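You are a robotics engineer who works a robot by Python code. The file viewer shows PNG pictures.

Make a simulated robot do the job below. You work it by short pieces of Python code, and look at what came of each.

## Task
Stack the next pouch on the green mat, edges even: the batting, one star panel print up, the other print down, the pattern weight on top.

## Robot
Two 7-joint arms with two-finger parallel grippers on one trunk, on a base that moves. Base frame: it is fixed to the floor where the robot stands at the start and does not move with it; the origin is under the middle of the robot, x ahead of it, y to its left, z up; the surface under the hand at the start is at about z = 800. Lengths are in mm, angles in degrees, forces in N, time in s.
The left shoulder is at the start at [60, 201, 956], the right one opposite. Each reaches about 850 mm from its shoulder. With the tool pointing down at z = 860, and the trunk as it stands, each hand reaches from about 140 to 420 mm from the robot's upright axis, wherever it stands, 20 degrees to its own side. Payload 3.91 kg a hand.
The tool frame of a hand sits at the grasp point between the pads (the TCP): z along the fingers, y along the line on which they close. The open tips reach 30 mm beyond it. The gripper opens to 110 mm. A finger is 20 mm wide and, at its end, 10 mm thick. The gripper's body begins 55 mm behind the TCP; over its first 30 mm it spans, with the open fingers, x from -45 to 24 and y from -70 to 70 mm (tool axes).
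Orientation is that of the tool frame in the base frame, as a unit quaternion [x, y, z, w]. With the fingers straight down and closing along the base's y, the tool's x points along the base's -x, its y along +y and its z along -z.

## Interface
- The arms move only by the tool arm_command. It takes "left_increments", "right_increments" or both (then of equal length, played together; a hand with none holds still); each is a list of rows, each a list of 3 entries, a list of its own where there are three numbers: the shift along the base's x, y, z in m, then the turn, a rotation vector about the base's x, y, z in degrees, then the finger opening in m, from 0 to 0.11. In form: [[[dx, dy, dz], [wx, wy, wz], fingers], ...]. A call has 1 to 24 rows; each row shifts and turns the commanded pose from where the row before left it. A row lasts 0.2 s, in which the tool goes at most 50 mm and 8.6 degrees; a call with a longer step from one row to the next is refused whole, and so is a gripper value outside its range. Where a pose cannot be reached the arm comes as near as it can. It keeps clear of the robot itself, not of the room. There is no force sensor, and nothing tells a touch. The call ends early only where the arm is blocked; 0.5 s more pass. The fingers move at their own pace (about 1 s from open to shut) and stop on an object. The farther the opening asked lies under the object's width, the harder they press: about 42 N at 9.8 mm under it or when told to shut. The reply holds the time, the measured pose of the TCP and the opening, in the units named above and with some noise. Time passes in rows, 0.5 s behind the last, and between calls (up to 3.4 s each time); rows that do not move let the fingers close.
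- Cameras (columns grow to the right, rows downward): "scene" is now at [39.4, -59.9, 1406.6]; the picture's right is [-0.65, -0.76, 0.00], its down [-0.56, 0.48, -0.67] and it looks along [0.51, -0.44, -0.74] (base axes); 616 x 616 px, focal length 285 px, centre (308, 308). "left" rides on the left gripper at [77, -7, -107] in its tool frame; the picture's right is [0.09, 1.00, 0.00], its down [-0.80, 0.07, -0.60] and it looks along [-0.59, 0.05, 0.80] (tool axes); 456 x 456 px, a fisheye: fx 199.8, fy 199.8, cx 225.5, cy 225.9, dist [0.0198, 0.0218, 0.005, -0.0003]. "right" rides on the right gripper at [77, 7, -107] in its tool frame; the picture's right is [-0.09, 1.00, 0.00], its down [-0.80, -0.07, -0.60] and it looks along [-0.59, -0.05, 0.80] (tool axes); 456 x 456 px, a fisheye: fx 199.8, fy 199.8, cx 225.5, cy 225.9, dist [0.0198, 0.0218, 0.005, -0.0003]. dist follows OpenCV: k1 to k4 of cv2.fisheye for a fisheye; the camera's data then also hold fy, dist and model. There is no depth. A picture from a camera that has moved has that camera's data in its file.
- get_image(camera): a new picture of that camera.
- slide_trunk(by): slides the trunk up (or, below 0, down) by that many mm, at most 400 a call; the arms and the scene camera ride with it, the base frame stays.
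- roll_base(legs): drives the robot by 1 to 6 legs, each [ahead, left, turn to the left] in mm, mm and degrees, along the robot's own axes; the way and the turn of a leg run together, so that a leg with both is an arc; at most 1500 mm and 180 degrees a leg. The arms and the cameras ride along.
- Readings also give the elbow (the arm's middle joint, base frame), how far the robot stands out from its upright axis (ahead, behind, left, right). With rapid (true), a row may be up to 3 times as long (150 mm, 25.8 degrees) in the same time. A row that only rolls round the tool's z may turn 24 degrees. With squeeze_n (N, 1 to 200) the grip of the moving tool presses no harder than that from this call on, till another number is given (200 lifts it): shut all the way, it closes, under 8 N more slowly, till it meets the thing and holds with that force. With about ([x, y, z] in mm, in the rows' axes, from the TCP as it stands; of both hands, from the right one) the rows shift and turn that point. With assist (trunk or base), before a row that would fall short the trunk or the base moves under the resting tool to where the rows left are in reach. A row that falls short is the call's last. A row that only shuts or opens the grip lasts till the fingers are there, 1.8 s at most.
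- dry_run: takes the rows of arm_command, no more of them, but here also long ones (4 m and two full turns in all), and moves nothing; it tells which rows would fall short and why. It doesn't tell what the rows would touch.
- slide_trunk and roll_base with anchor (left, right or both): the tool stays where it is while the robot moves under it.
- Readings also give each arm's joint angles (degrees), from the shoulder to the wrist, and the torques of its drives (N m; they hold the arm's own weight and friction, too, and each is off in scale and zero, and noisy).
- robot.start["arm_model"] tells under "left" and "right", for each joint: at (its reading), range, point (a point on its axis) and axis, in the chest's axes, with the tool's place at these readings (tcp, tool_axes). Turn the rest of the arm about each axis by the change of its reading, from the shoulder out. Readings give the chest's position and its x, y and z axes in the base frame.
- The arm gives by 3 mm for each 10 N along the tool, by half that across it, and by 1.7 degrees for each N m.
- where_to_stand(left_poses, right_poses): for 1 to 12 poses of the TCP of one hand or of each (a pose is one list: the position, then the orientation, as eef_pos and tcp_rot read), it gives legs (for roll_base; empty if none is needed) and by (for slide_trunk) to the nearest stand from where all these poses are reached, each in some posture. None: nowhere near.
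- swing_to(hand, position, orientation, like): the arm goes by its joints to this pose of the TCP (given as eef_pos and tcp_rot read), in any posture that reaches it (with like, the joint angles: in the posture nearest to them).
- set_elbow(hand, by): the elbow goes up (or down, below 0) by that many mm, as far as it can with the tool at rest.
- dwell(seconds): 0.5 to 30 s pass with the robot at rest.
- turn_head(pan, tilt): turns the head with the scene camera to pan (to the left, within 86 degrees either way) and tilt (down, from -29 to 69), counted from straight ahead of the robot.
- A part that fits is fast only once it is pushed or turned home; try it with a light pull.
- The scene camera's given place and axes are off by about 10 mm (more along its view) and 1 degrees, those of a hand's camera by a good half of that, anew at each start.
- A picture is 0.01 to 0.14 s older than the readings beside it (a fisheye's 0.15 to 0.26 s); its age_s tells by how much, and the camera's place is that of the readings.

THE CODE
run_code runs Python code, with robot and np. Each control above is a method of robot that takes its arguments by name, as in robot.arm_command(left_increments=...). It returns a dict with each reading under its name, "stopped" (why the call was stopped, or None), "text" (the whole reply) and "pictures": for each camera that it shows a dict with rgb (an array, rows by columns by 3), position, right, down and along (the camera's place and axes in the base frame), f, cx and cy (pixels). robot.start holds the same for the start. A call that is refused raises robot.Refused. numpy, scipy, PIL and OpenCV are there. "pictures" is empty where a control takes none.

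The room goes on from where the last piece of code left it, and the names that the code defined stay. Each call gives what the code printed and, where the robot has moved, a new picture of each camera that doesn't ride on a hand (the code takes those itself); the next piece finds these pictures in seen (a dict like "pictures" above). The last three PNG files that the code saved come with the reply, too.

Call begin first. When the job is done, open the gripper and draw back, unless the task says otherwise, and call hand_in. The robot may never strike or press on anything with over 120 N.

Request:
begin()

```text
The code runs in /workdir/runs/start0.
time: 0.0
left_eef_pos: [442.6, -48.6, 980.4]
left_tcp_rot: [0.0, 1.0, 0.002, 0.0]
left_grip_width: 109.8
left_joint angles: [-42.4, 38.7, -4.9, 76.4, -12.9, 77.8, 42.4]
left_joint torques: [-6.8, -11.39, 0.81, -5.35, 0.15, -0.06, -0.09]
left_elbow: [216.4, 156.8, 1253.7]
right_eef_pos: [316.7, -411.0, 1032.7]
right_tcp_rot: [0.0, 1.0, 0.002, -0.001]
right_grip_width: 110.0
right_joint angles: [20.3, -6.6, -0.6, 96.3, -18.9, 83.3, -19.8]
right_joint torques: [-1.77, -6.71, 2.54, -7.05, 0.0, 0.04, -0.06]
right_elbow: [25.3, -307.0, 1275.6]
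trunk travel left (down, up): [-400.0, 190.0]
robot x, y, heading: [1.8, -0.7, 0.1]
stands out: [496.0, 287.0, 298.0, 480.0]
chest position: [1.4, -1.4, 956.0]
chest axes: [[1.0, 0.0, -0.0013], [0.0, 1.0, 0.001], [0.0013, -0.001, 1.0]]
head pan, tilt: [-40.9, 47.6]
at 0 s; pictures: scene
```

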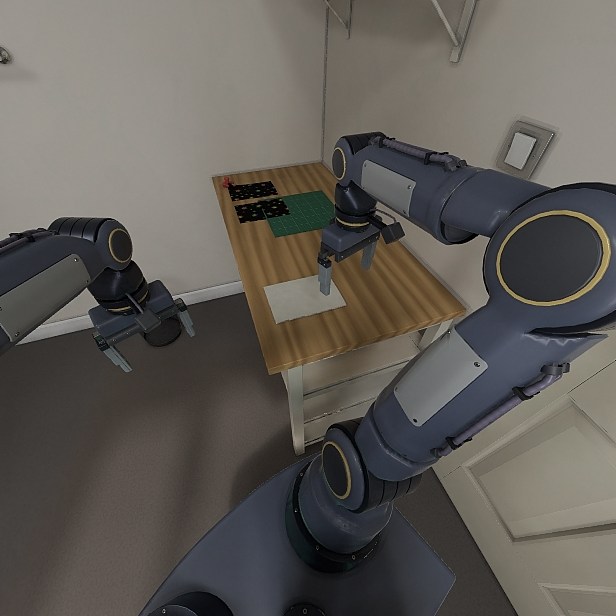

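```python
from PIL import Image
import cv2, json
print(robot.start.keys())
for k,v in robot.start.items():
    if k not in('pictures','text'): print(k,v)
def save(p,name,scale=1):
    im=Image.fromarray(p['rgb'])
    if scale!=1: im=im.resize((int(im.width*scale),int(im.height*scale)),Image.LANCZOS)
    im.save(name)
for c in ['scene','left','right']:
    r=robot.get_image(camera=c)
    p=r['pictures'][c]
    print(c,{k:v for k,v in p.items() if k!='rgb'})
    save(p,c+'.png',2)
```

```text
dict_keys(['stopped', 'text', 'time', 'left_eef_pos', 'left_tcp_rot', 'left_grip_width', 'left_joint angles', 'left_joint torques', 'left_elbow', 'right_eef_pos', 'right_tcp_rot', 'right_grip_width', 'right_joint angles', 'right_joint torques', 'right_elbow', 'trunk travel left (down, up)', 'robot x, y, heading', 'stands out', 'chest position', 'chest axes', 'head pan, tilt', 'pictures', 'arm_model'])
stopped None
time 0.0
left_eef_pos [442.6, -48.6, 980.4]
left_tcp_rot [0.0, 1.0, 0.002, 0.0]
left_grip_width 109.8
left_joint angles [-42.4, 38.7, -4.9, 76.4, -12.9, 77.8, 42.4]
left_joint torques [-6.8, -11.39, 0.81, -5.35, 0.15, -0.06, -0.09]
left_elbow [216.4, 156.8, 1253.7]
right_eef_pos [316.7, -411.0, 1032.7]
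right_tcp_rot [0.0, 1.0, 0.002, -0.001]
right_grip_width 110.0
right_joint angles [20.3, -6.6, -0.6, 96.3, -18.9, 83.3, -19.8]
right_joint torques [-1.77, -6.71, 2.54, -7.05, 0.0, 0.04, -0.06]
right_elbow [25.3, -307.0, 1275.6]
trunk travel left (down, up) [-400.0, 190.0]
robot x, y, heading [1.8, -0.7, 0.1]
stands out [496.0, 287.0, 298.0, 480.0]
chest position [1.4, -1.4, 956.0]
chest axes [[1.0, 0.0, -0.0013], [0.0, 1.0, 0.001], [0.0013, -0.001, 1.0]]
head pan, tilt [-40.9, 47.6]
arm_model {'left': {'at': [-42.39, 38.74, -4.93, 76.45, -12.86, 77.84, 42.36], 'range': [[-129.0, 129.0], [-84.0, 118.0], [-147.0, 147.0], [2.0, 152.0], [-164.0, 164.0], [-115.0, 115.0], [-172.0, 172.0]], 'point': [[58.9, 147.0, -151.0], [58.7, 202.4, 0.1], [105.5, 189.4, 89.1], [214.5, 159.1, 296.9], [286.7, 93.4, 276.1], [440.1, -46.4, 231.8], [440.2, -46.5, 161.8]], 'axis': [[-0.0013, 0.3439, 0.939], [0.6746, 0.6935, -0.2531], [-0.461, 0.128, -0.8781], [0.6225, 0.7518, -0.2173], [-0.7228, 0.6588, 0.2086], [0.6737, 0.739, 0.0004], [-0.0018, 0.0011, 1.0]], 'slides': [False, False, False, False, False, False, False], 'tcp': [440.4, -46.6, 26.8], 'tool_axes': [[-1.0, -0.0001, -0.0018], [-0.0001, 1.0, -0.0011], [0.0018, -0.0011, -1.0]]}, 'right': {'at': [20.27, -6.57, -0.6, 96.26, -18.86, 83.26, -19.79], 'range': [[-129.0, 129.0], [-84.0, 118.0], [-147.0, 147.0], [2.0, 152.0], [-164.0, 164.0], [-115.0, 115.0], [-172.0, 172.0]], 'point': [[58.9, -145.4, -150.7], [58.7, -200.4, 0.5], [47.7, -231.1, 96.5], [22.0, -302.7, 320.6], [115.3, -336.3, 309.0], [313.6, -407.7, 284.5], [313.7, -407.7, 214.5]], 'axis': [[0.0013, 0.3419, -0.9397], [0.3461, 0.8815, 0.3212], [-0.1086, -0.3025, 0.947], [0.3557, 0.8777, 0.3211], [0.9346, -0.3365, -0.1156], [0.3388, 0.9409, -0.0001], [0.0017, -0.0007, -1.0]], 'slides':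 [False, False, False, False, False, False, False], 'tcp': [314.0, -407.8, 79.5], 'tool_axes': [[-1.0, 0.0002, -0.0017], [0.0002, 1.0, -0.0007], [0.0017, -0.0007, -1.0]]}}
scene {'position': array([  39.4,  -59.9, 1406.6]), 'right': array([-6.542e-01, -7.564e-01,  1.000e-04]), 'down': array([-0.5591,  0.4834, -0.6736]), 'along': array([ 0.5094, -0.4407, -0.7391]), 'f': 284.8, 'cx': 308.0, 'cy': 308.0, 'age_s': 0.03}
left {'position': array([ 365.8,  -56.4, 1089.3]), 'right': array([-8.720e-02,  9.962e-01,  4.000e-04]), 'down': array([0.8011, 0.0698, 0.5944]), 'along': array([ 0.5921,  0.0521, -0.8042]), 'f': 199.8, 'cx': 225.5, 'cy': 225.9, 'fy': 199.8, 'dist': array([ 0.0198,  0.0218,  0.005 , -0.0003]), 'model': 'fisheye', 'age_s': 0.248}
right {'position': array([ 238.9, -403.3, 1141.1]), 'right': array([8.87e-02, 9.96e-01, 8.00e-04]), 'down': array([ 0.8016, -0.0719,  0.5934]), 'along': array([ 0.5912, -0.052 , -0.8048]), 'f': 199.8, 'cx': 225.5, 'cy': 225.9, 'fy': 199.8, 'dist': array([ 0.0198,  0.0218,  0.005 , -0.0003]), 'model': 'fisheye', 'age_s': 0.216}
at 0 s; pictures: scene.png, left.png, right.png
```

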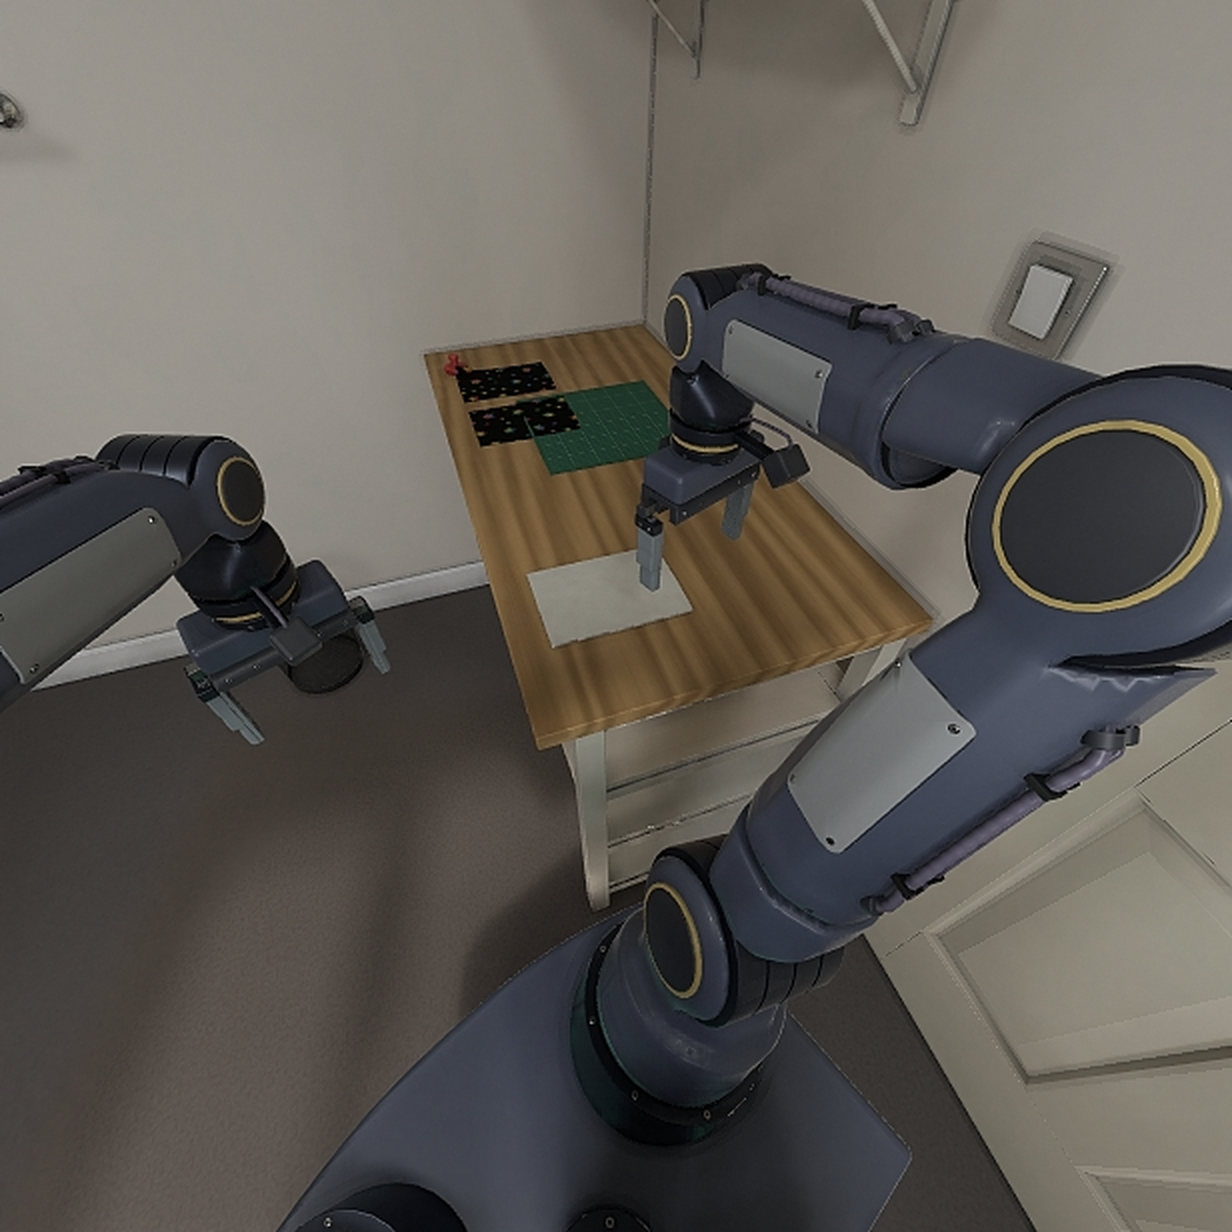

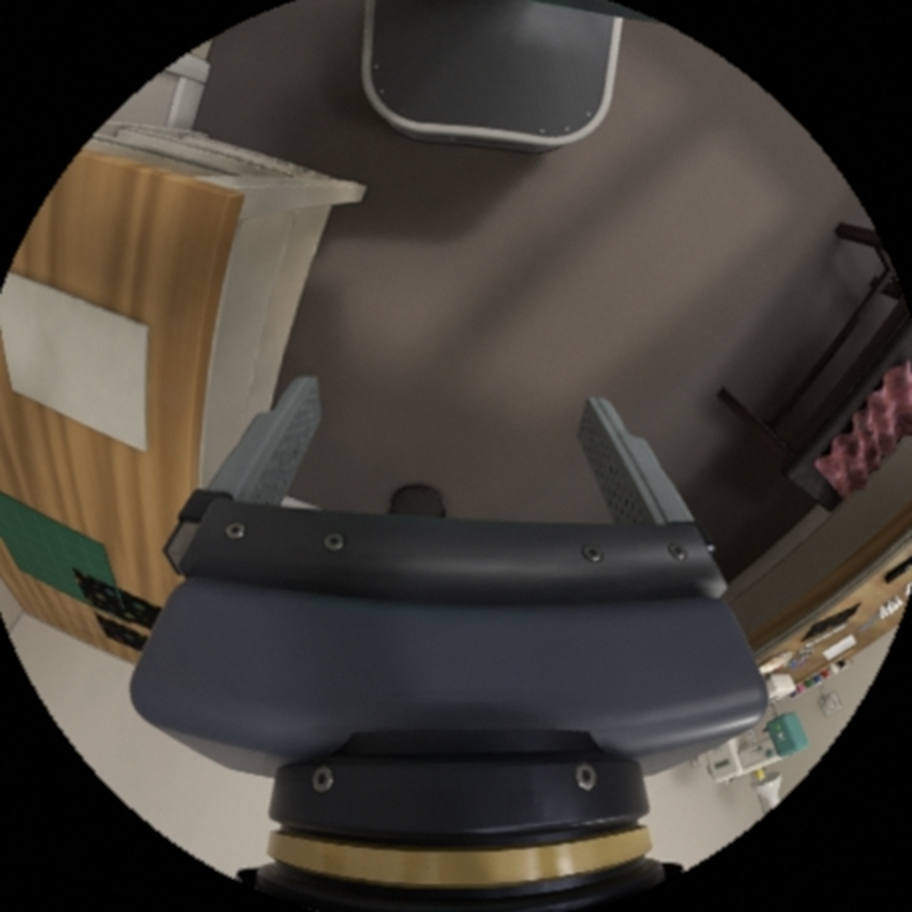

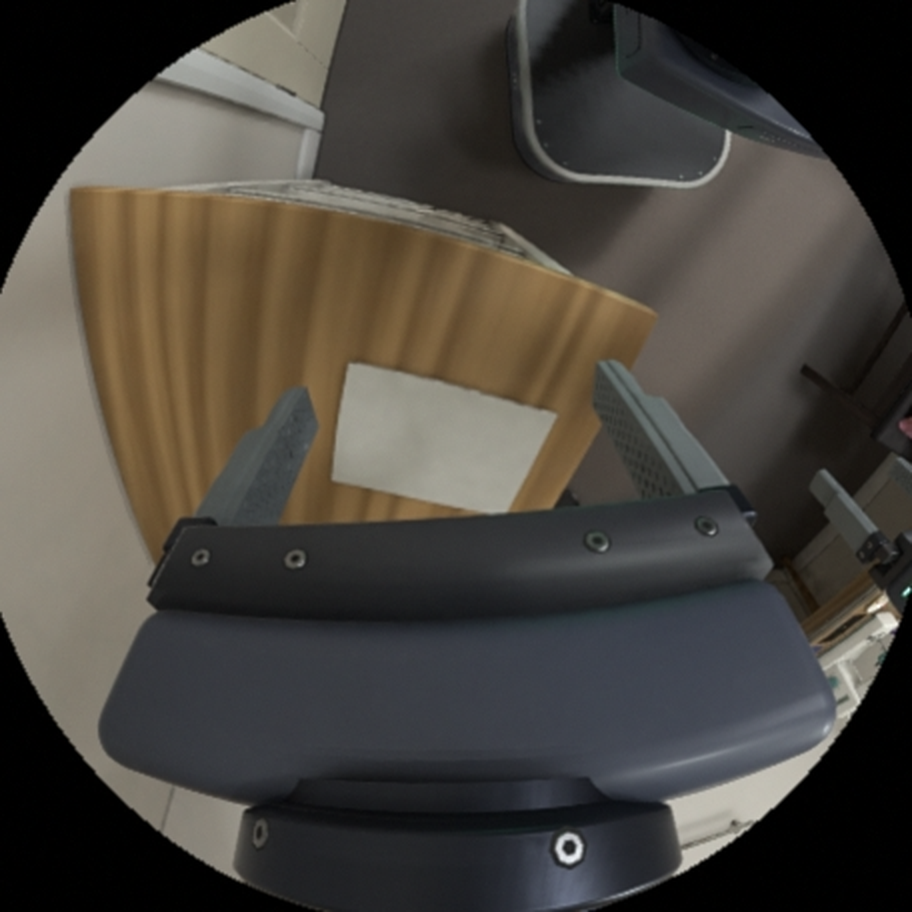

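```python
from scipy.spatial.transform import Rotation as Rot
def ray(p,u,v):
    if p.get('model')=='fisheye':
        K=np.array([[p['f'],0,p['cx']],[0,p['fy'],p['cy']],[0,0,1]])
        x=(u-p['cx'])/p['f']; y=(v-p['cy'])/p['fy']
        td=np.hypot(x,y); th=td; k=p['dist']
        for _ in range(20):
            f=th*(1+k[0]*th**2+k[1]*th**4+k[2]*th**6+k[3]*th**8)-td
            df=1+3*k[0]*th**2+5*k[1]*th**4+7*k[2]*th**6+9*k[3]*th**8
            th-=f/df
        s=np.sin(th)/max(td,1e-9)
        d=x*s*p['right']+y*s*p['down']+np.cos(th)*p['along']
    else:
        d=(u-p['cx'])/p['f']*p['right']+(v-p['cy'])/p['f']*p['down']+p['along']
    return d/np.linalg.norm(d)
def onz(p,u,v,z=800):
    d=ray(p,u,v); t=(z-p['position'][2])/d[2]
    return p['position']+t*d
def proj(p,P):
    P=np.asarray(P,float); d=P-p['position']
    x=d@p['right']; y=d@p['down']; z=d@p['along']
    if p.get('model')=='fisheye':
        r=np.hypot(x,y); th=np.arctan2(r,z); k=p['dist']
        td=th*(1+k[0]*th**2+k[1]*th**4+k[2]*th**6+k[3]*th**8)
        s=td/np.maximum(r,1e-9)
        return np.stack([p['cx']+p['f']*x*s,p['cy']+p['fy']*y*s],-1)
    z=np.where(z<1e-3,1e-3,z)
    return np.stack([p['cx']+p['f']*x/z,p['cy']+p['f']*y/z],-1)
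def img(c):
    return robot.get_image(camera=c)['pictures'][c]
s0=robot.start['pictures']['scene']
for n,uv in dict(tNL=(269,370),tNR=(467,311),tFL=(212,177),tFR=(321,162),b1=(264,287),b2=(276,323),b3=(346,305),m1=(275,237),m2=(321,190),w=(227,186)).items():
    print(n,onz(s0,*uv).round())
ims=[]
for pan,tilt in [(-10,35),(40,35),(85,35)]:
    r=robot.turn_head(pan=pan,tilt=tilt)
    p=img('scene'); ims.append(p)
    save(p,f'look{pan}.png',1.6)
```

```text
tNL [ 366. -219.  800.]
tNR [ 152. -757.  800.]
tFL [1434. -637.  800.]
tFR [ 1220. -1174.   800.]
b1 [ 613. -376.  800.]
b2 [ 473. -319.  800.]
b3 [ 394. -513.  800.]
m1 [ 809. -563.  800.]
m2 [ 977. -951.  800.]
w [1298. -642.  800.]
at 4 s; pictures: scene, look-10.png, look40.png, look85.png
```

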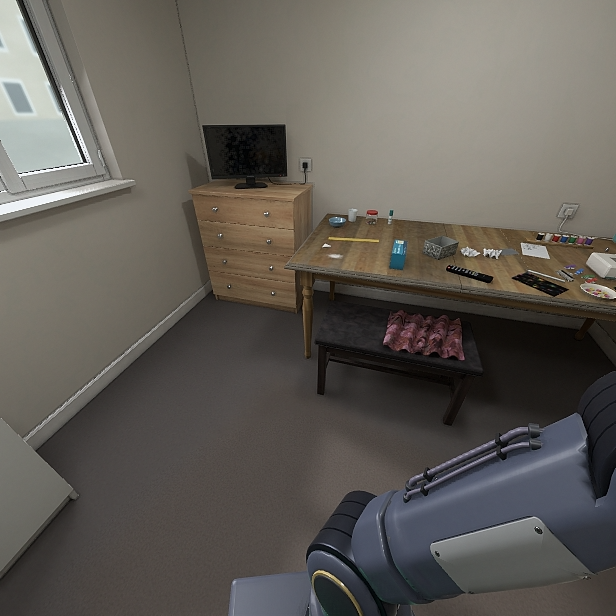

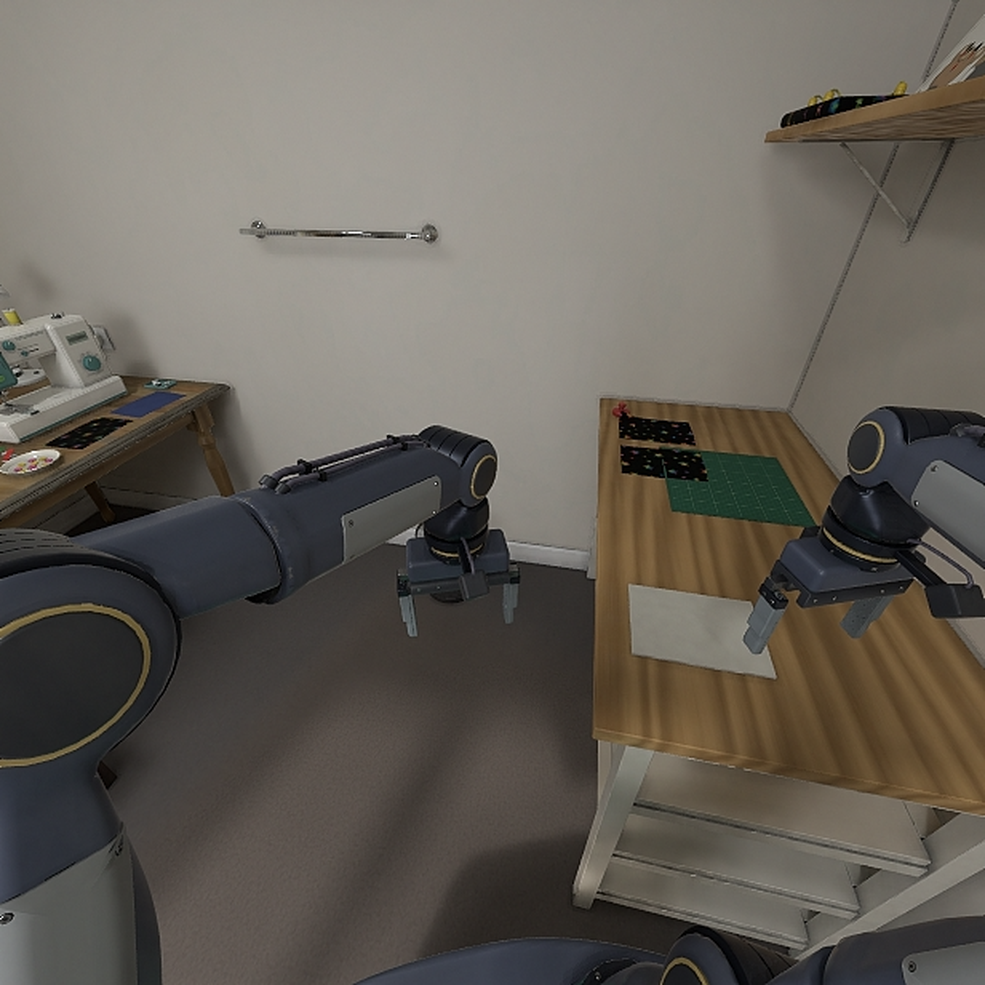

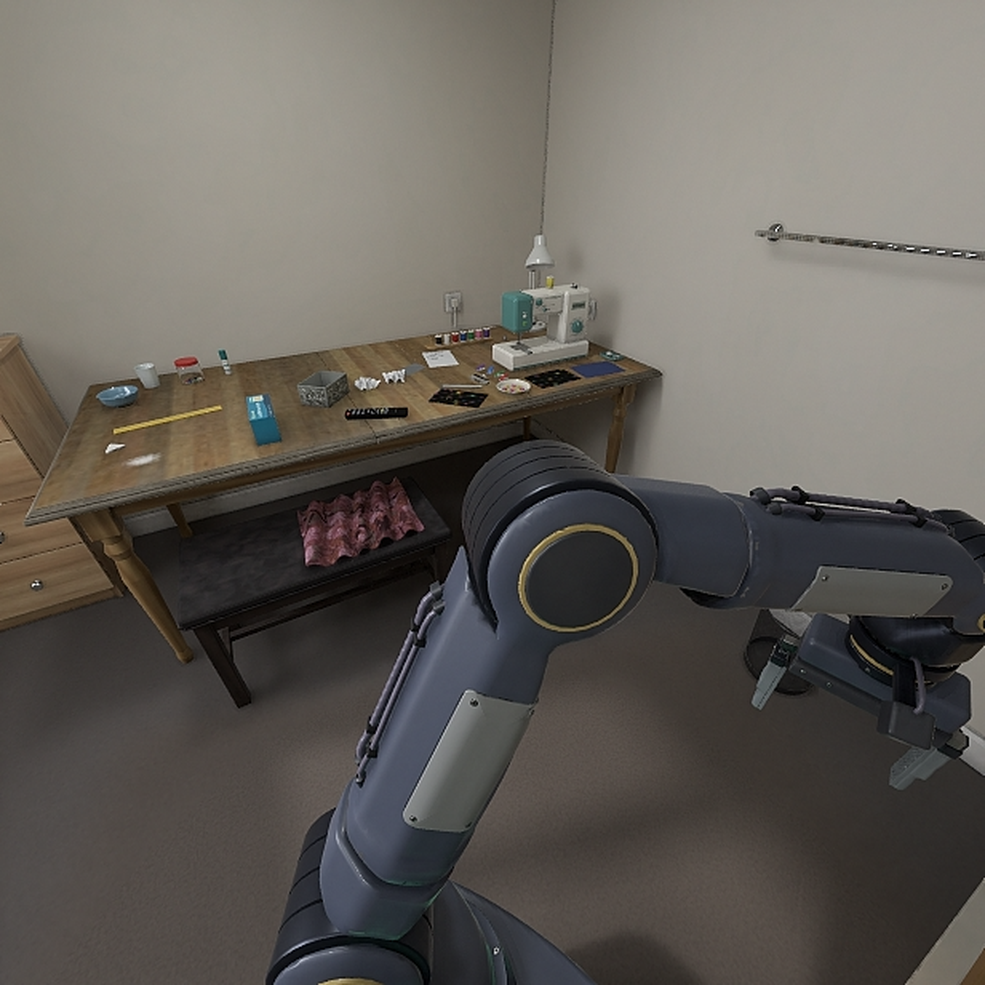

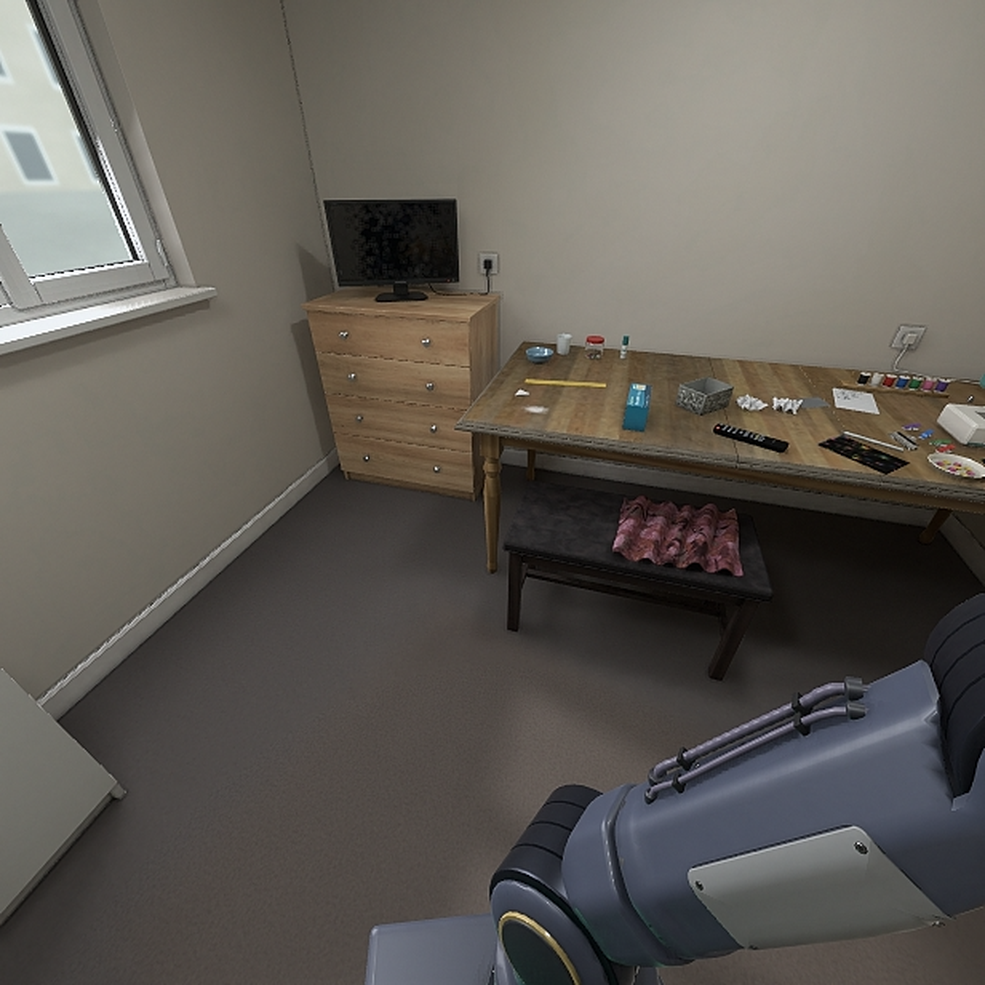

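```python
O=np.array([366,-219.]); ang=np.radians(-21.4)
U=np.array([np.cos(ang),np.sin(ang)]); V=np.array([np.sin(ang),-np.cos(ang)])
def tuv(P):
    P=np.asarray(P)[:2]-O; return np.array([P@U,P@V]).round()
print('bin s0',tuv(onz(s0,162,340,0)),tuv(onz(s0,162,325,0)))
print('bin 40',tuv(onz(ims[1],780/1.6,670/1.6,0)))
print('wall base',tuv(onz(s0,240,293,0)),tuv(onz(s0,20,343,0)))
print('bench legs',tuv(onz(ims[1],243/1.6,705/1.6,0)),tuv(onz(ims[2],717/1.6,678/1.6,0)),tuv(onz(ims[2],513/1.6,630/1.6,0)))
print('table2',tuv(onz(ims[1],662/1.6,374/1.6,750)),tuv(onz(ims[1],25/1.6,520/1.6,750)))
print('leg',tuv(onz(s0,299,453,0)))
print('robot',tuv([0,0]))
r=robot.turn_head(pan=-20,tilt=45)
save(img('scene'),'a.png',2)
for k in ['left_eef_pos','right_eef_pos','stands out']: print(k,r[k])
```

```text
bin s0 [ 894. -524.] [1017. -523.]
bin 40 [ 936. -500.]
wall base [1140.   -4.] [ 1154. -1328.]
bench legs [ -727. -1262.] [    4. -1257.] [ -721. -1254.]
table2 [ 1075. -1404.] [ -973. -1431.]
leg [16. 61.]
robot [-421.  -70.]
left_eef_pos [442.9, -49.0, 980.7]
right_eef_pos [316.7, -410.8, 1032.9]
stands out [496.0, 287.0, 298.0, 480.0]
at 7 s; pictures: scene, a.png
```

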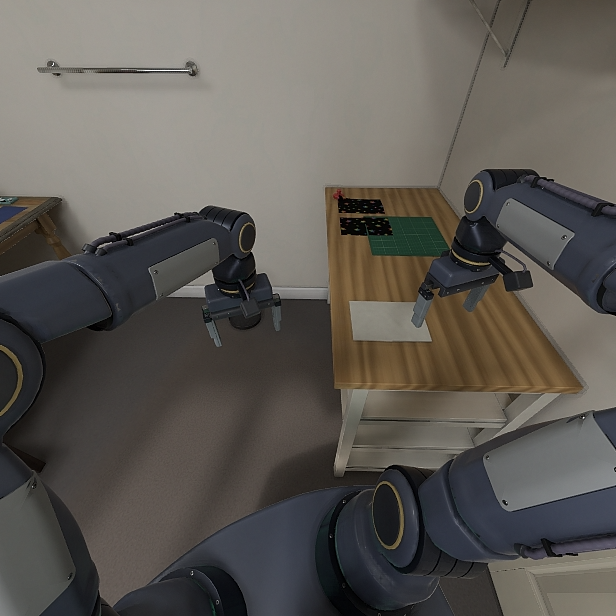

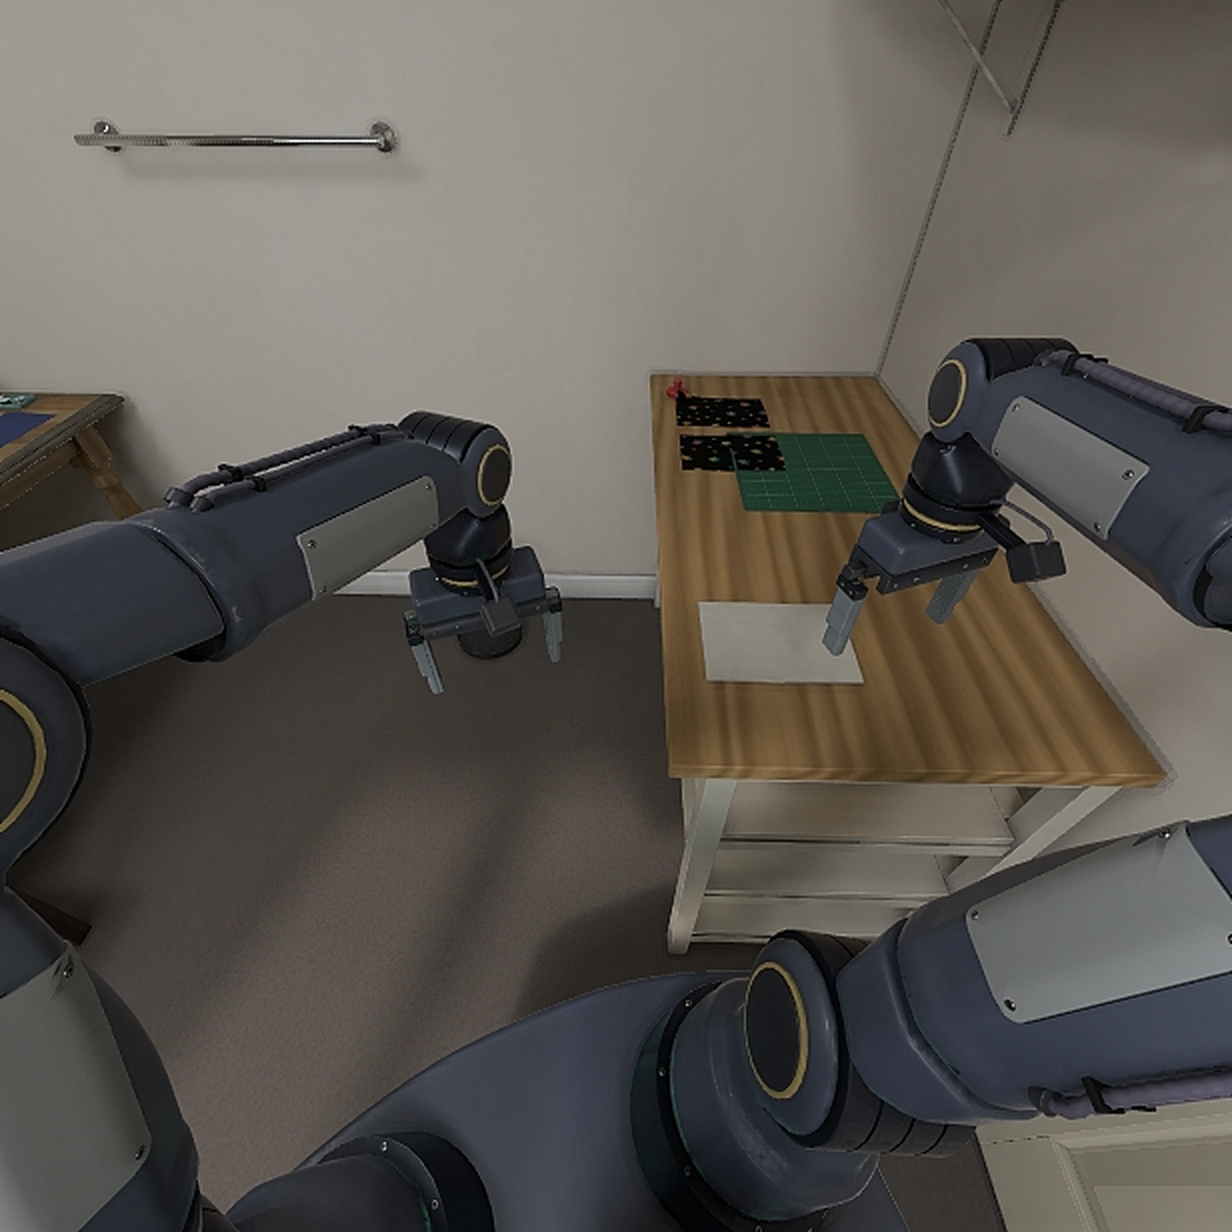

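```python
pl=img('left')
for uv in [(183,30),(310,30),(245,71)]:
    print([onz(pl,*uv,z).round() for z in (150,250,300)])
state={}
def upd(r):
    for k,v in r.items():
        if k not in('pictures','text'): state[k]=v
    if r.get('stopped'): print('STOPPED:',r['stopped'])
    return r
upd(r)
def W(u,v): return O+u*U+v*V
def leg_to(P,head):
    x,y,h=state['robot x, y, heading']; a=np.radians(h)
    d=np.asarray(P)-[x,y]
    return [float(d[0]*np.cos(a)+d[1]*np.sin(a)),float(-d[0]*np.sin(a)+d[1]*np.cos(a)),float(head-h)]
r=upd(robot.roll_base(legs=[leg_to(W(-380,-560),0.1)]))
print(r['text'])
h=state['robot x, y, heading'][2]
r=upd(robot.roll_base(legs=[leg_to(W(300,-560),h)]))
print(r['robot x, y, heading'],tuv(r['robot x, y, heading']))
r=upd(robot.turn_head(pan=-20,tilt=55))
```

```text
[array([  74., -257.,  150.]), array([ 105., -235.,  250.]), array([ 121., -225.,  300.])]
[array([  0., 271., 150.]), array([ 39., 236., 250.]), array([ 59., 219., 300.])]
[array([240.,  16., 150.]), array([253.,   8., 250.]), array([260.,   5., 300.])]
time: 9.8
left_eef_pos: [658.6, 391.3, 981.0]
left_tcp_rot: [0.0, 1.0, 0.002, 0.0]
left_grip_width: 109.8
left_joint angles: [-42.4, 38.8, -4.9, 76.3, -12.9, 78.0, 42.3]
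left_joint torques: [-6.26, -11.11, 0.79, -5.43, 0.17, -0.02, -0.09]
left_elbow: [432.0, 600.6, 1252.0]
right_eef_pos: [532.6, 30.7, 1033.5]
right_tcp_rot: [0.0, 1.0, 0.002, -0.001]
right_grip_width: 110.0
right_joint angles: [20.3, -6.5, -0.6, 96.2, -18.8, 83.4, -19.8]
right_joint torques: [-1.84, -6.48, 2.78, -6.88, 0.0, 0.0, 0.01]
right_elbow: [238.5, 135.5, 1276.6]
trunk travel left (down, up): [-400.0, 190.0]
robot x, y, heading: [219.6, 437.9, 0.1]
stands out: [496.0, 287.0, 298.0, 480.0]
chest position: [216.8, 439.0, 955.5]
chest axes: [[1.0, 0.0007, -0.0014], [-0.0007, 1.0, 0.0009], [0.0014, -0.0009, 1.0]]
head pan, tilt: [-20.1, 45.1]
[841.3, 190.3, -0.2] [ 293. -555.]
at 15 s; pictures: scene
```

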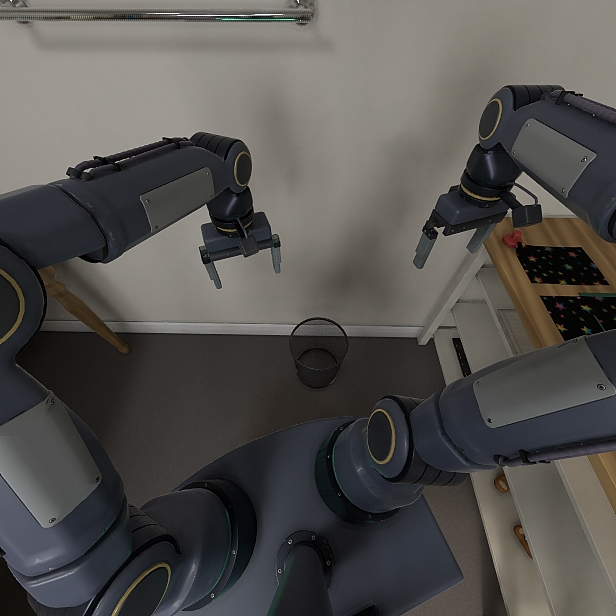

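```python
p=seen['scene']
print('bin bottom',tuv(onz(p,317,388,0)),tuv(onz(p,317,349,0)),tuv(onz(p,296,368,0)),tuv(onz(p,339,368,0)))
for z in (250,300): print('bin top',z,tuv(onz(p,318,372,z)),tuv(onz(p,318,318,z)),tuv(onz(p,289,345,z)),tuv(onz(p,348,345,z)))
print('leg',tuv(onz(p,420,345,0)))
r=upd(robot.roll_base(legs=[[0,0,-111.4-state['robot x, y, heading'][2]]]))
print(r['robot x, y, heading'],tuv(r['robot x, y, heading']))
r=upd(robot.turn_head(pan=15,tilt=50))
save(img('left'),'l.png',2)
```

```text
bin bottom [ 841. -513.] [1057. -513.] [ 945. -623.] [ 949. -398.]
bin top 250 [ 822. -515.] [1095. -515.] [ 948. -645.] [ 953. -380.]
bin top 300 [ 801. -516.] [1063. -516.] [ 922. -641.] [ 927. -387.]
leg [1093.   51.]
[840.9, 192.7, -112.4] [ 292. -557.]
at 21 s; pictures: scene, l.png
```

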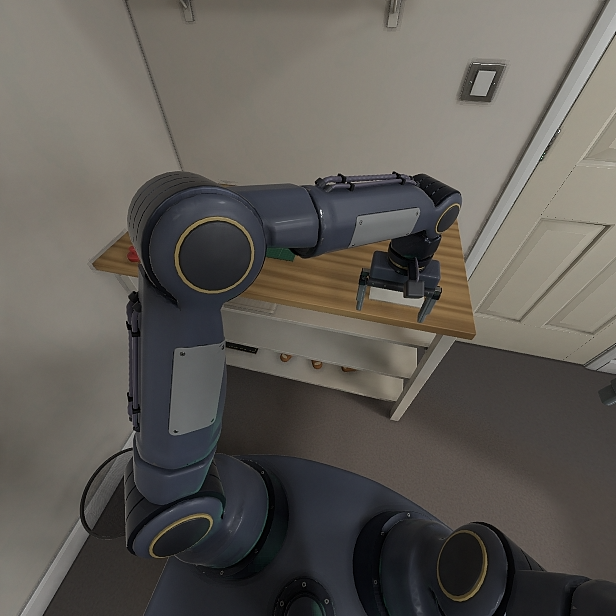

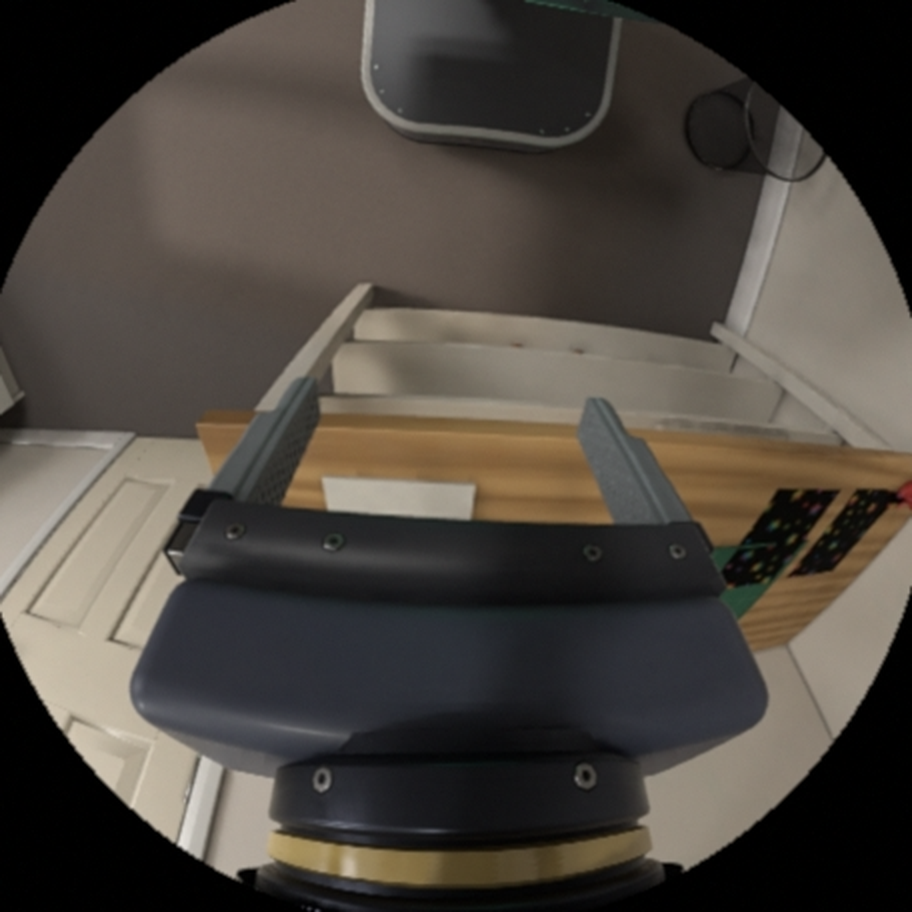

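```python
HT=-111.4
RT=Rot.from_euler('z',HT,degrees=True); OT=np.array([366,-219.,0])
def T2B(P): return RT.apply(np.asarray(P,float))+OT
def B2T(P): return RT.inv().apply(np.asarray(P,float)-OT)
DOWN=Rot.from_quat([0,1,0,0])
def ori(yaw=0,pitch=0,roll=0):
    # table-frame orientation: down, then pitch (tips forward >0) about y, roll about x, then yaw about z
    return Rot.from_euler('z',yaw,degrees=True)*Rot.from_euler('x',roll,degrees=True)*Rot.from_euler('y',-pitch,degrees=True)*DOWN
def pose(h):
    return B2T(state[h+'_eef_pos']), RT.inv()*Rot.from_quat(state[h+'_tcp_rot'])
def camT(p):
    q=dict(p); q['position']=B2T(p['position'])
    for k in('right','down','along'): q[k]=RT.inv().apply(p[k])
    return q
def img(c):
    r=robot.get_image(camera=c); upd(r)
    return camT(r['pictures'][c])
grip={'left':0.11,'right':0.11}
def mkrows(p0,R0,wps,g0,step=30,astep=7):
    rows=[]
    for w in wps:
        p1=np.asarray(w[0],float) if w[0] is not None else p0
        R1=w[1] if len(w)>1 and w[1] is not None else R0
        g=w[2]/1000 if len(w)>2 and w[2] is not None else g0
        dp=RT.apply(p1-p0); dr=RT.apply((R1*R0.inv()).as_rotvec(degrees=True))
        n=max(1,int(np.ceil(np.linalg.norm(dp)/step)),int(np.ceil(np.linalg.norm(dr)/astep)))
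        if len(w)>3: n=max(n,w[3])
        for i in range(n): rows.append([(dp/n/1000).tolist(),(dr/n).tolist(),float(g)])
        p0,R0,g0=p1,R1,g
    return rows,g0
def show():
    for h in('left','right'):
        p,R=pose(h); M=R.as_matrix()
        print(h,p.round(1),'z',M[:,2].round(3),'y',M[:,1].round(3),'grip',state[h+'_grip_width'],'elbow',B2T(state[h+'_elbow']).round(),'q',state[h+'_joint angles'])
    x,y,hd=state['robot x, y, heading']
    print('robot',B2T([x,y,0])[:2].round(),round(hd-HT,1),'trunk',state['trunk travel left (down, up)'],'t',state['time'])
def move(h,wps,step=30,astep=7,**kw):
    p0,R0=pose(h)
    rows,g=mkrows(p0,R0,wps,grip[h],step,astep)
    for i in range(0,len(rows),24):
        r=upd(robot.arm_command(**{h+'_increments':rows[i:i+24]},**kw))
        if r['stopped']: print(r['text'][:600]); break
    grip[h]=g
    return r
def dry(h,wps,step=40,astep=8):
    p0,R0=pose(h)
    rows,g=mkrows(p0,R0,wps,grip[h],1e9,1e9)
    r=robot.dry_run(**{h+'_increments':rows})
    return r['text']
show()
print(dry('left',[([-250,640,1030],ori(0))]))
r=move('left',[([-250,640,1030],ori(0))])
r=upd(robot.slide_trunk(by=100))
show()
```

```text
left [-115.3  237.5  981.3] z [-0.003  0.002 -1.   ] y [0.018 1.    0.002] grip 109.8 elbow [-338.  449. 1253.] q [-42.4, 38.8, -4.9, 76.3, -12.9, 78.0, 42.3]
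right [-248.5 -120.8 1033.3] z [-0.001  0.003 -1.   ] y [0.018 1.    0.003] grip 110.0 elbow [-535.   -8. 1274.] q [20.3, -6.5, -0.6, 96.2, -18.8, 83.4, -19.8]
robot [-557.  292.] -0.9 trunk [-400.0, 190.0] t 21.3
every row is in reach
left [-252.3  640.8 1125.3] z [ 0.  0. -1.] y [0.004 1.    0.   ] grip 109.8 elbow [-566.  637. 1353.] q [-20.9, -13.6, -25.0, 105.5, -25.8, 85.9, -1.0]
right [-249.  -119.8 1132.9] z [-0.001  0.003 -1.   ] y [0.018 1.    0.003] grip 110.0 elbow [-539.   -9. 1375.] q [20.5, -6.5, -0.5, 96.2, -18.8, 83.3, -19.9]
robot [-557.  292.] -0.9 trunk [-500.0, 90.0] t 26.4
at 26 s; pictures: scene
```

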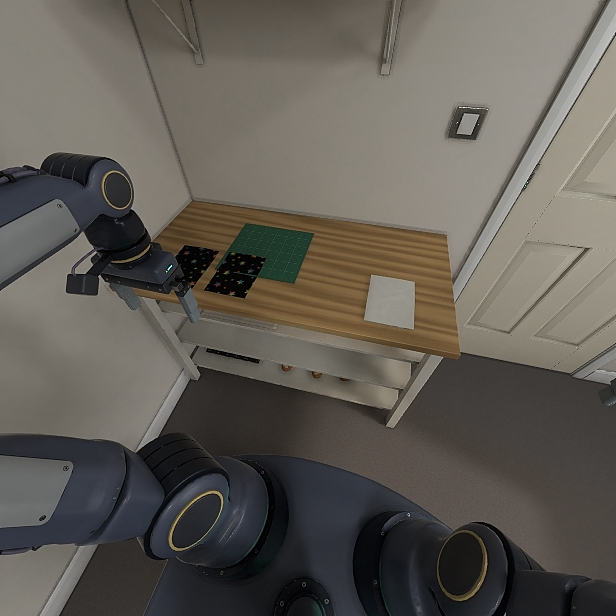

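```python
def goto(X,Y,hd=0):
    r=upd(robot.roll_base(legs=[leg_to(T2B([X,Y,0])[:2],HT+hd)])); return r
r=goto(-335,470)
r=upd(robot.turn_head(pan=10,tilt=55))
show()
p=img('scene'); save(p,'a.png',2)
save(img('left'),'l.png',2)
```

```text
left [ -40.   825.4 1127.7] z [ 0.  0. -1.] y [-0.008  1.     0.   ] grip 109.8 elbow [-349.  814. 1357.] q [-20.8, -13.5, -25.1, 105.3, -25.8, 86.0, -1.1]
right [ -26.9   63.6 1134.7] z [-0.002  0.001 -1.   ] y [0.009 1.    0.001] grip 110.0 elbow [-320.  167. 1375.] q [20.4, -6.5, -0.4, 96.1, -18.8, 83.4, -19.8]
robot [-338.  472.] -0.4 trunk [-500.0, 90.0] t 29.8
at 30 s; pictures: scene, a.png, l.png
```

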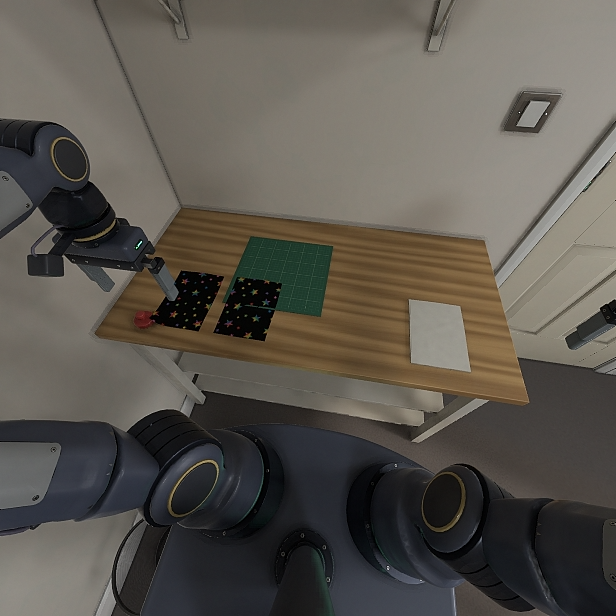

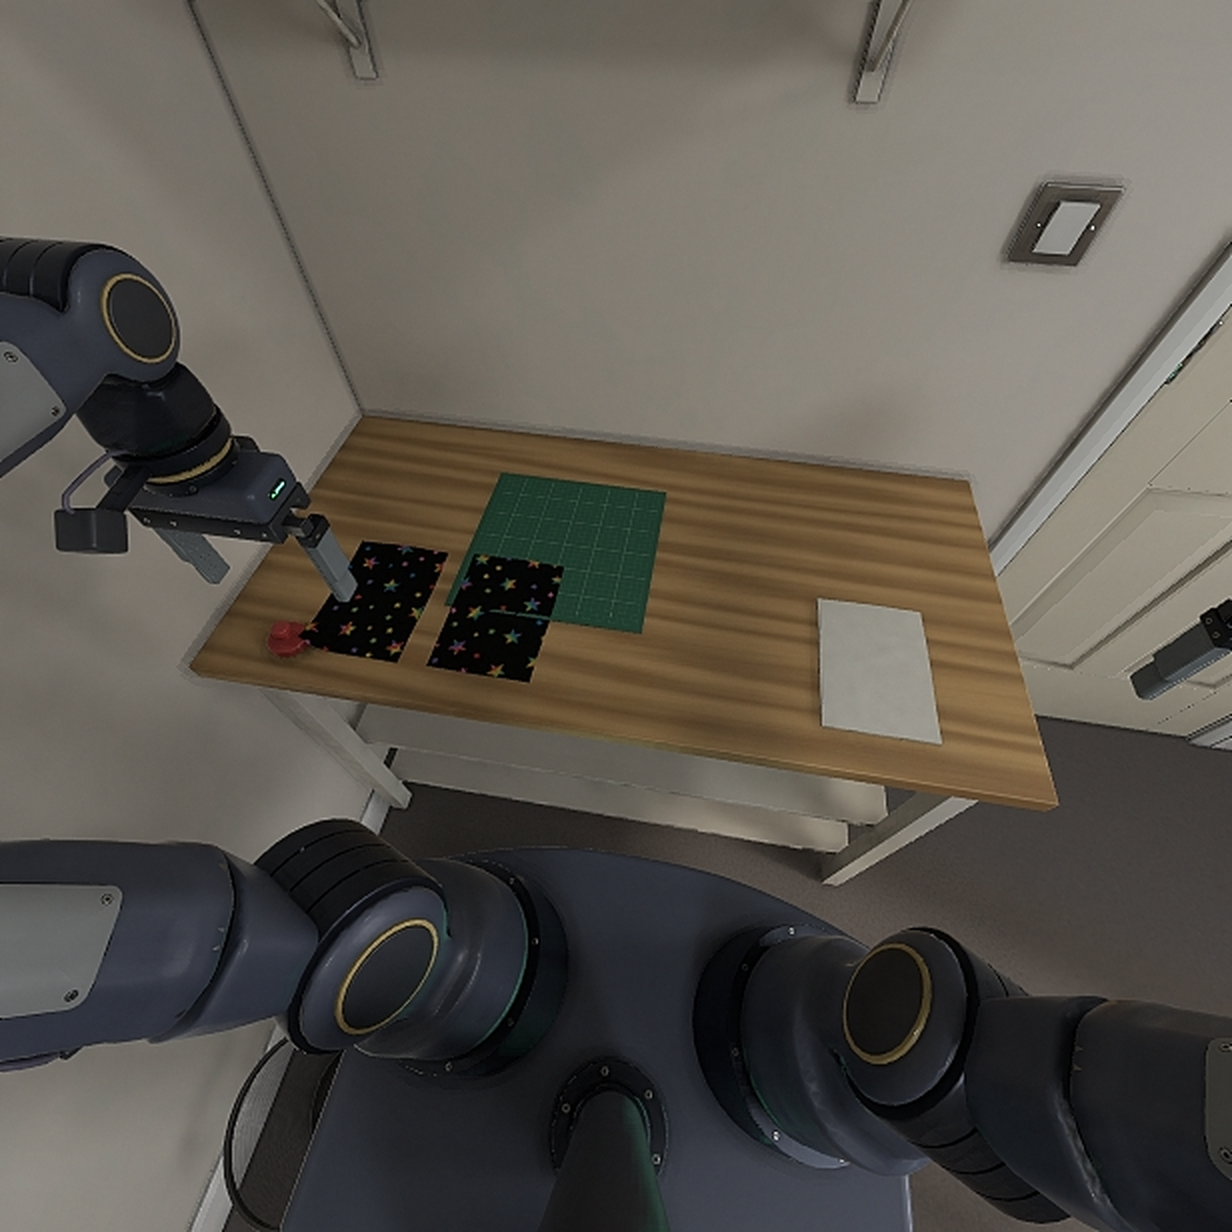

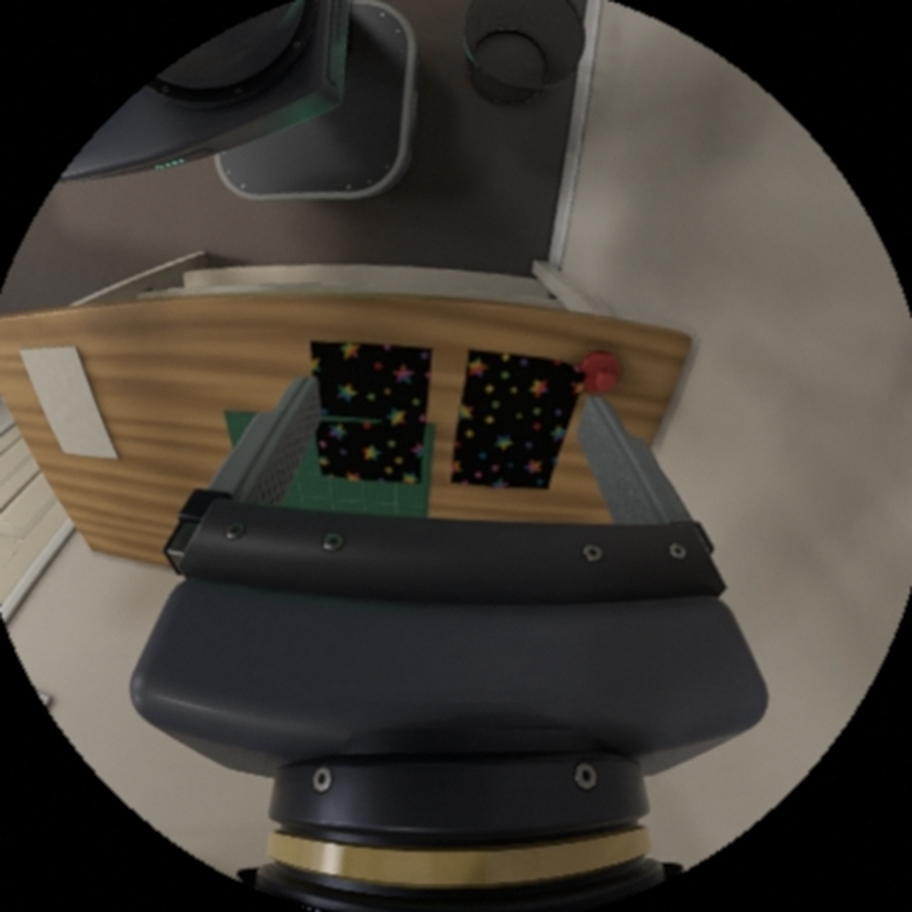

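```python
from PIL import ImageDraw
def ortho(p,xr=(-50,600),yr=(-20,1170),z=800,s=1.0,grid=50,gain=1.0,name=None,marks=()):
    xs=np.arange(xr[1],xr[0],-1/s); ys=np.arange(yr[1],yr[0],-1/s)
    X,Y=np.meshgrid(xs,ys,indexing='ij')
    uv=proj(p,np.stack([X,Y,np.full_like(X,z)],-1)).astype(np.float32)
    o=cv2.remap(p['rgb'],uv[...,0],uv[...,1],cv2.INTER_CUBIC)
    if name is None: return o
    if gain!=1: o=(255*(o/255.)**(1/gain)).astype(np.uint8)
    im=Image.fromarray(o); d=ImageDraw.Draw(im,'RGBA')
    if grid:
        for x in range(int(np.ceil(xr[0]/grid)*grid),int(xr[1])+1,grid):
            d.line([(0,(xr[1]-x)*s),(im.width,(xr[1]-x)*s)],fill=(255,255,255,50)); d.text((2,(xr[1]-x)*s),str(x),fill=(255,255,0))
        for y in range(int(np.ceil(yr[0]/grid)*grid),int(yr[1])+1,grid):
            d.line([((yr[1]-y)*s,0),((yr[1]-y)*s,im.height)],fill=(255,255,255,50)); d.text(((yr[1]-y)*s+2,2),str(y),fill=(255,255,0))
    for m in marks:
        pts=[((yr[1]-q[1])*s,(xr[1]-q[0])*s) for q in m]
        d.line(pts+[pts[0]],fill=(255,0,255,200))
    im.save(name); return o
ortho(p,name='o1.png',s=1.2)
pl=img('left')
ortho(pl,name='o2.png',s=1.2);
```

```text
at 30 s; pictures: o1.png, o2.png
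```

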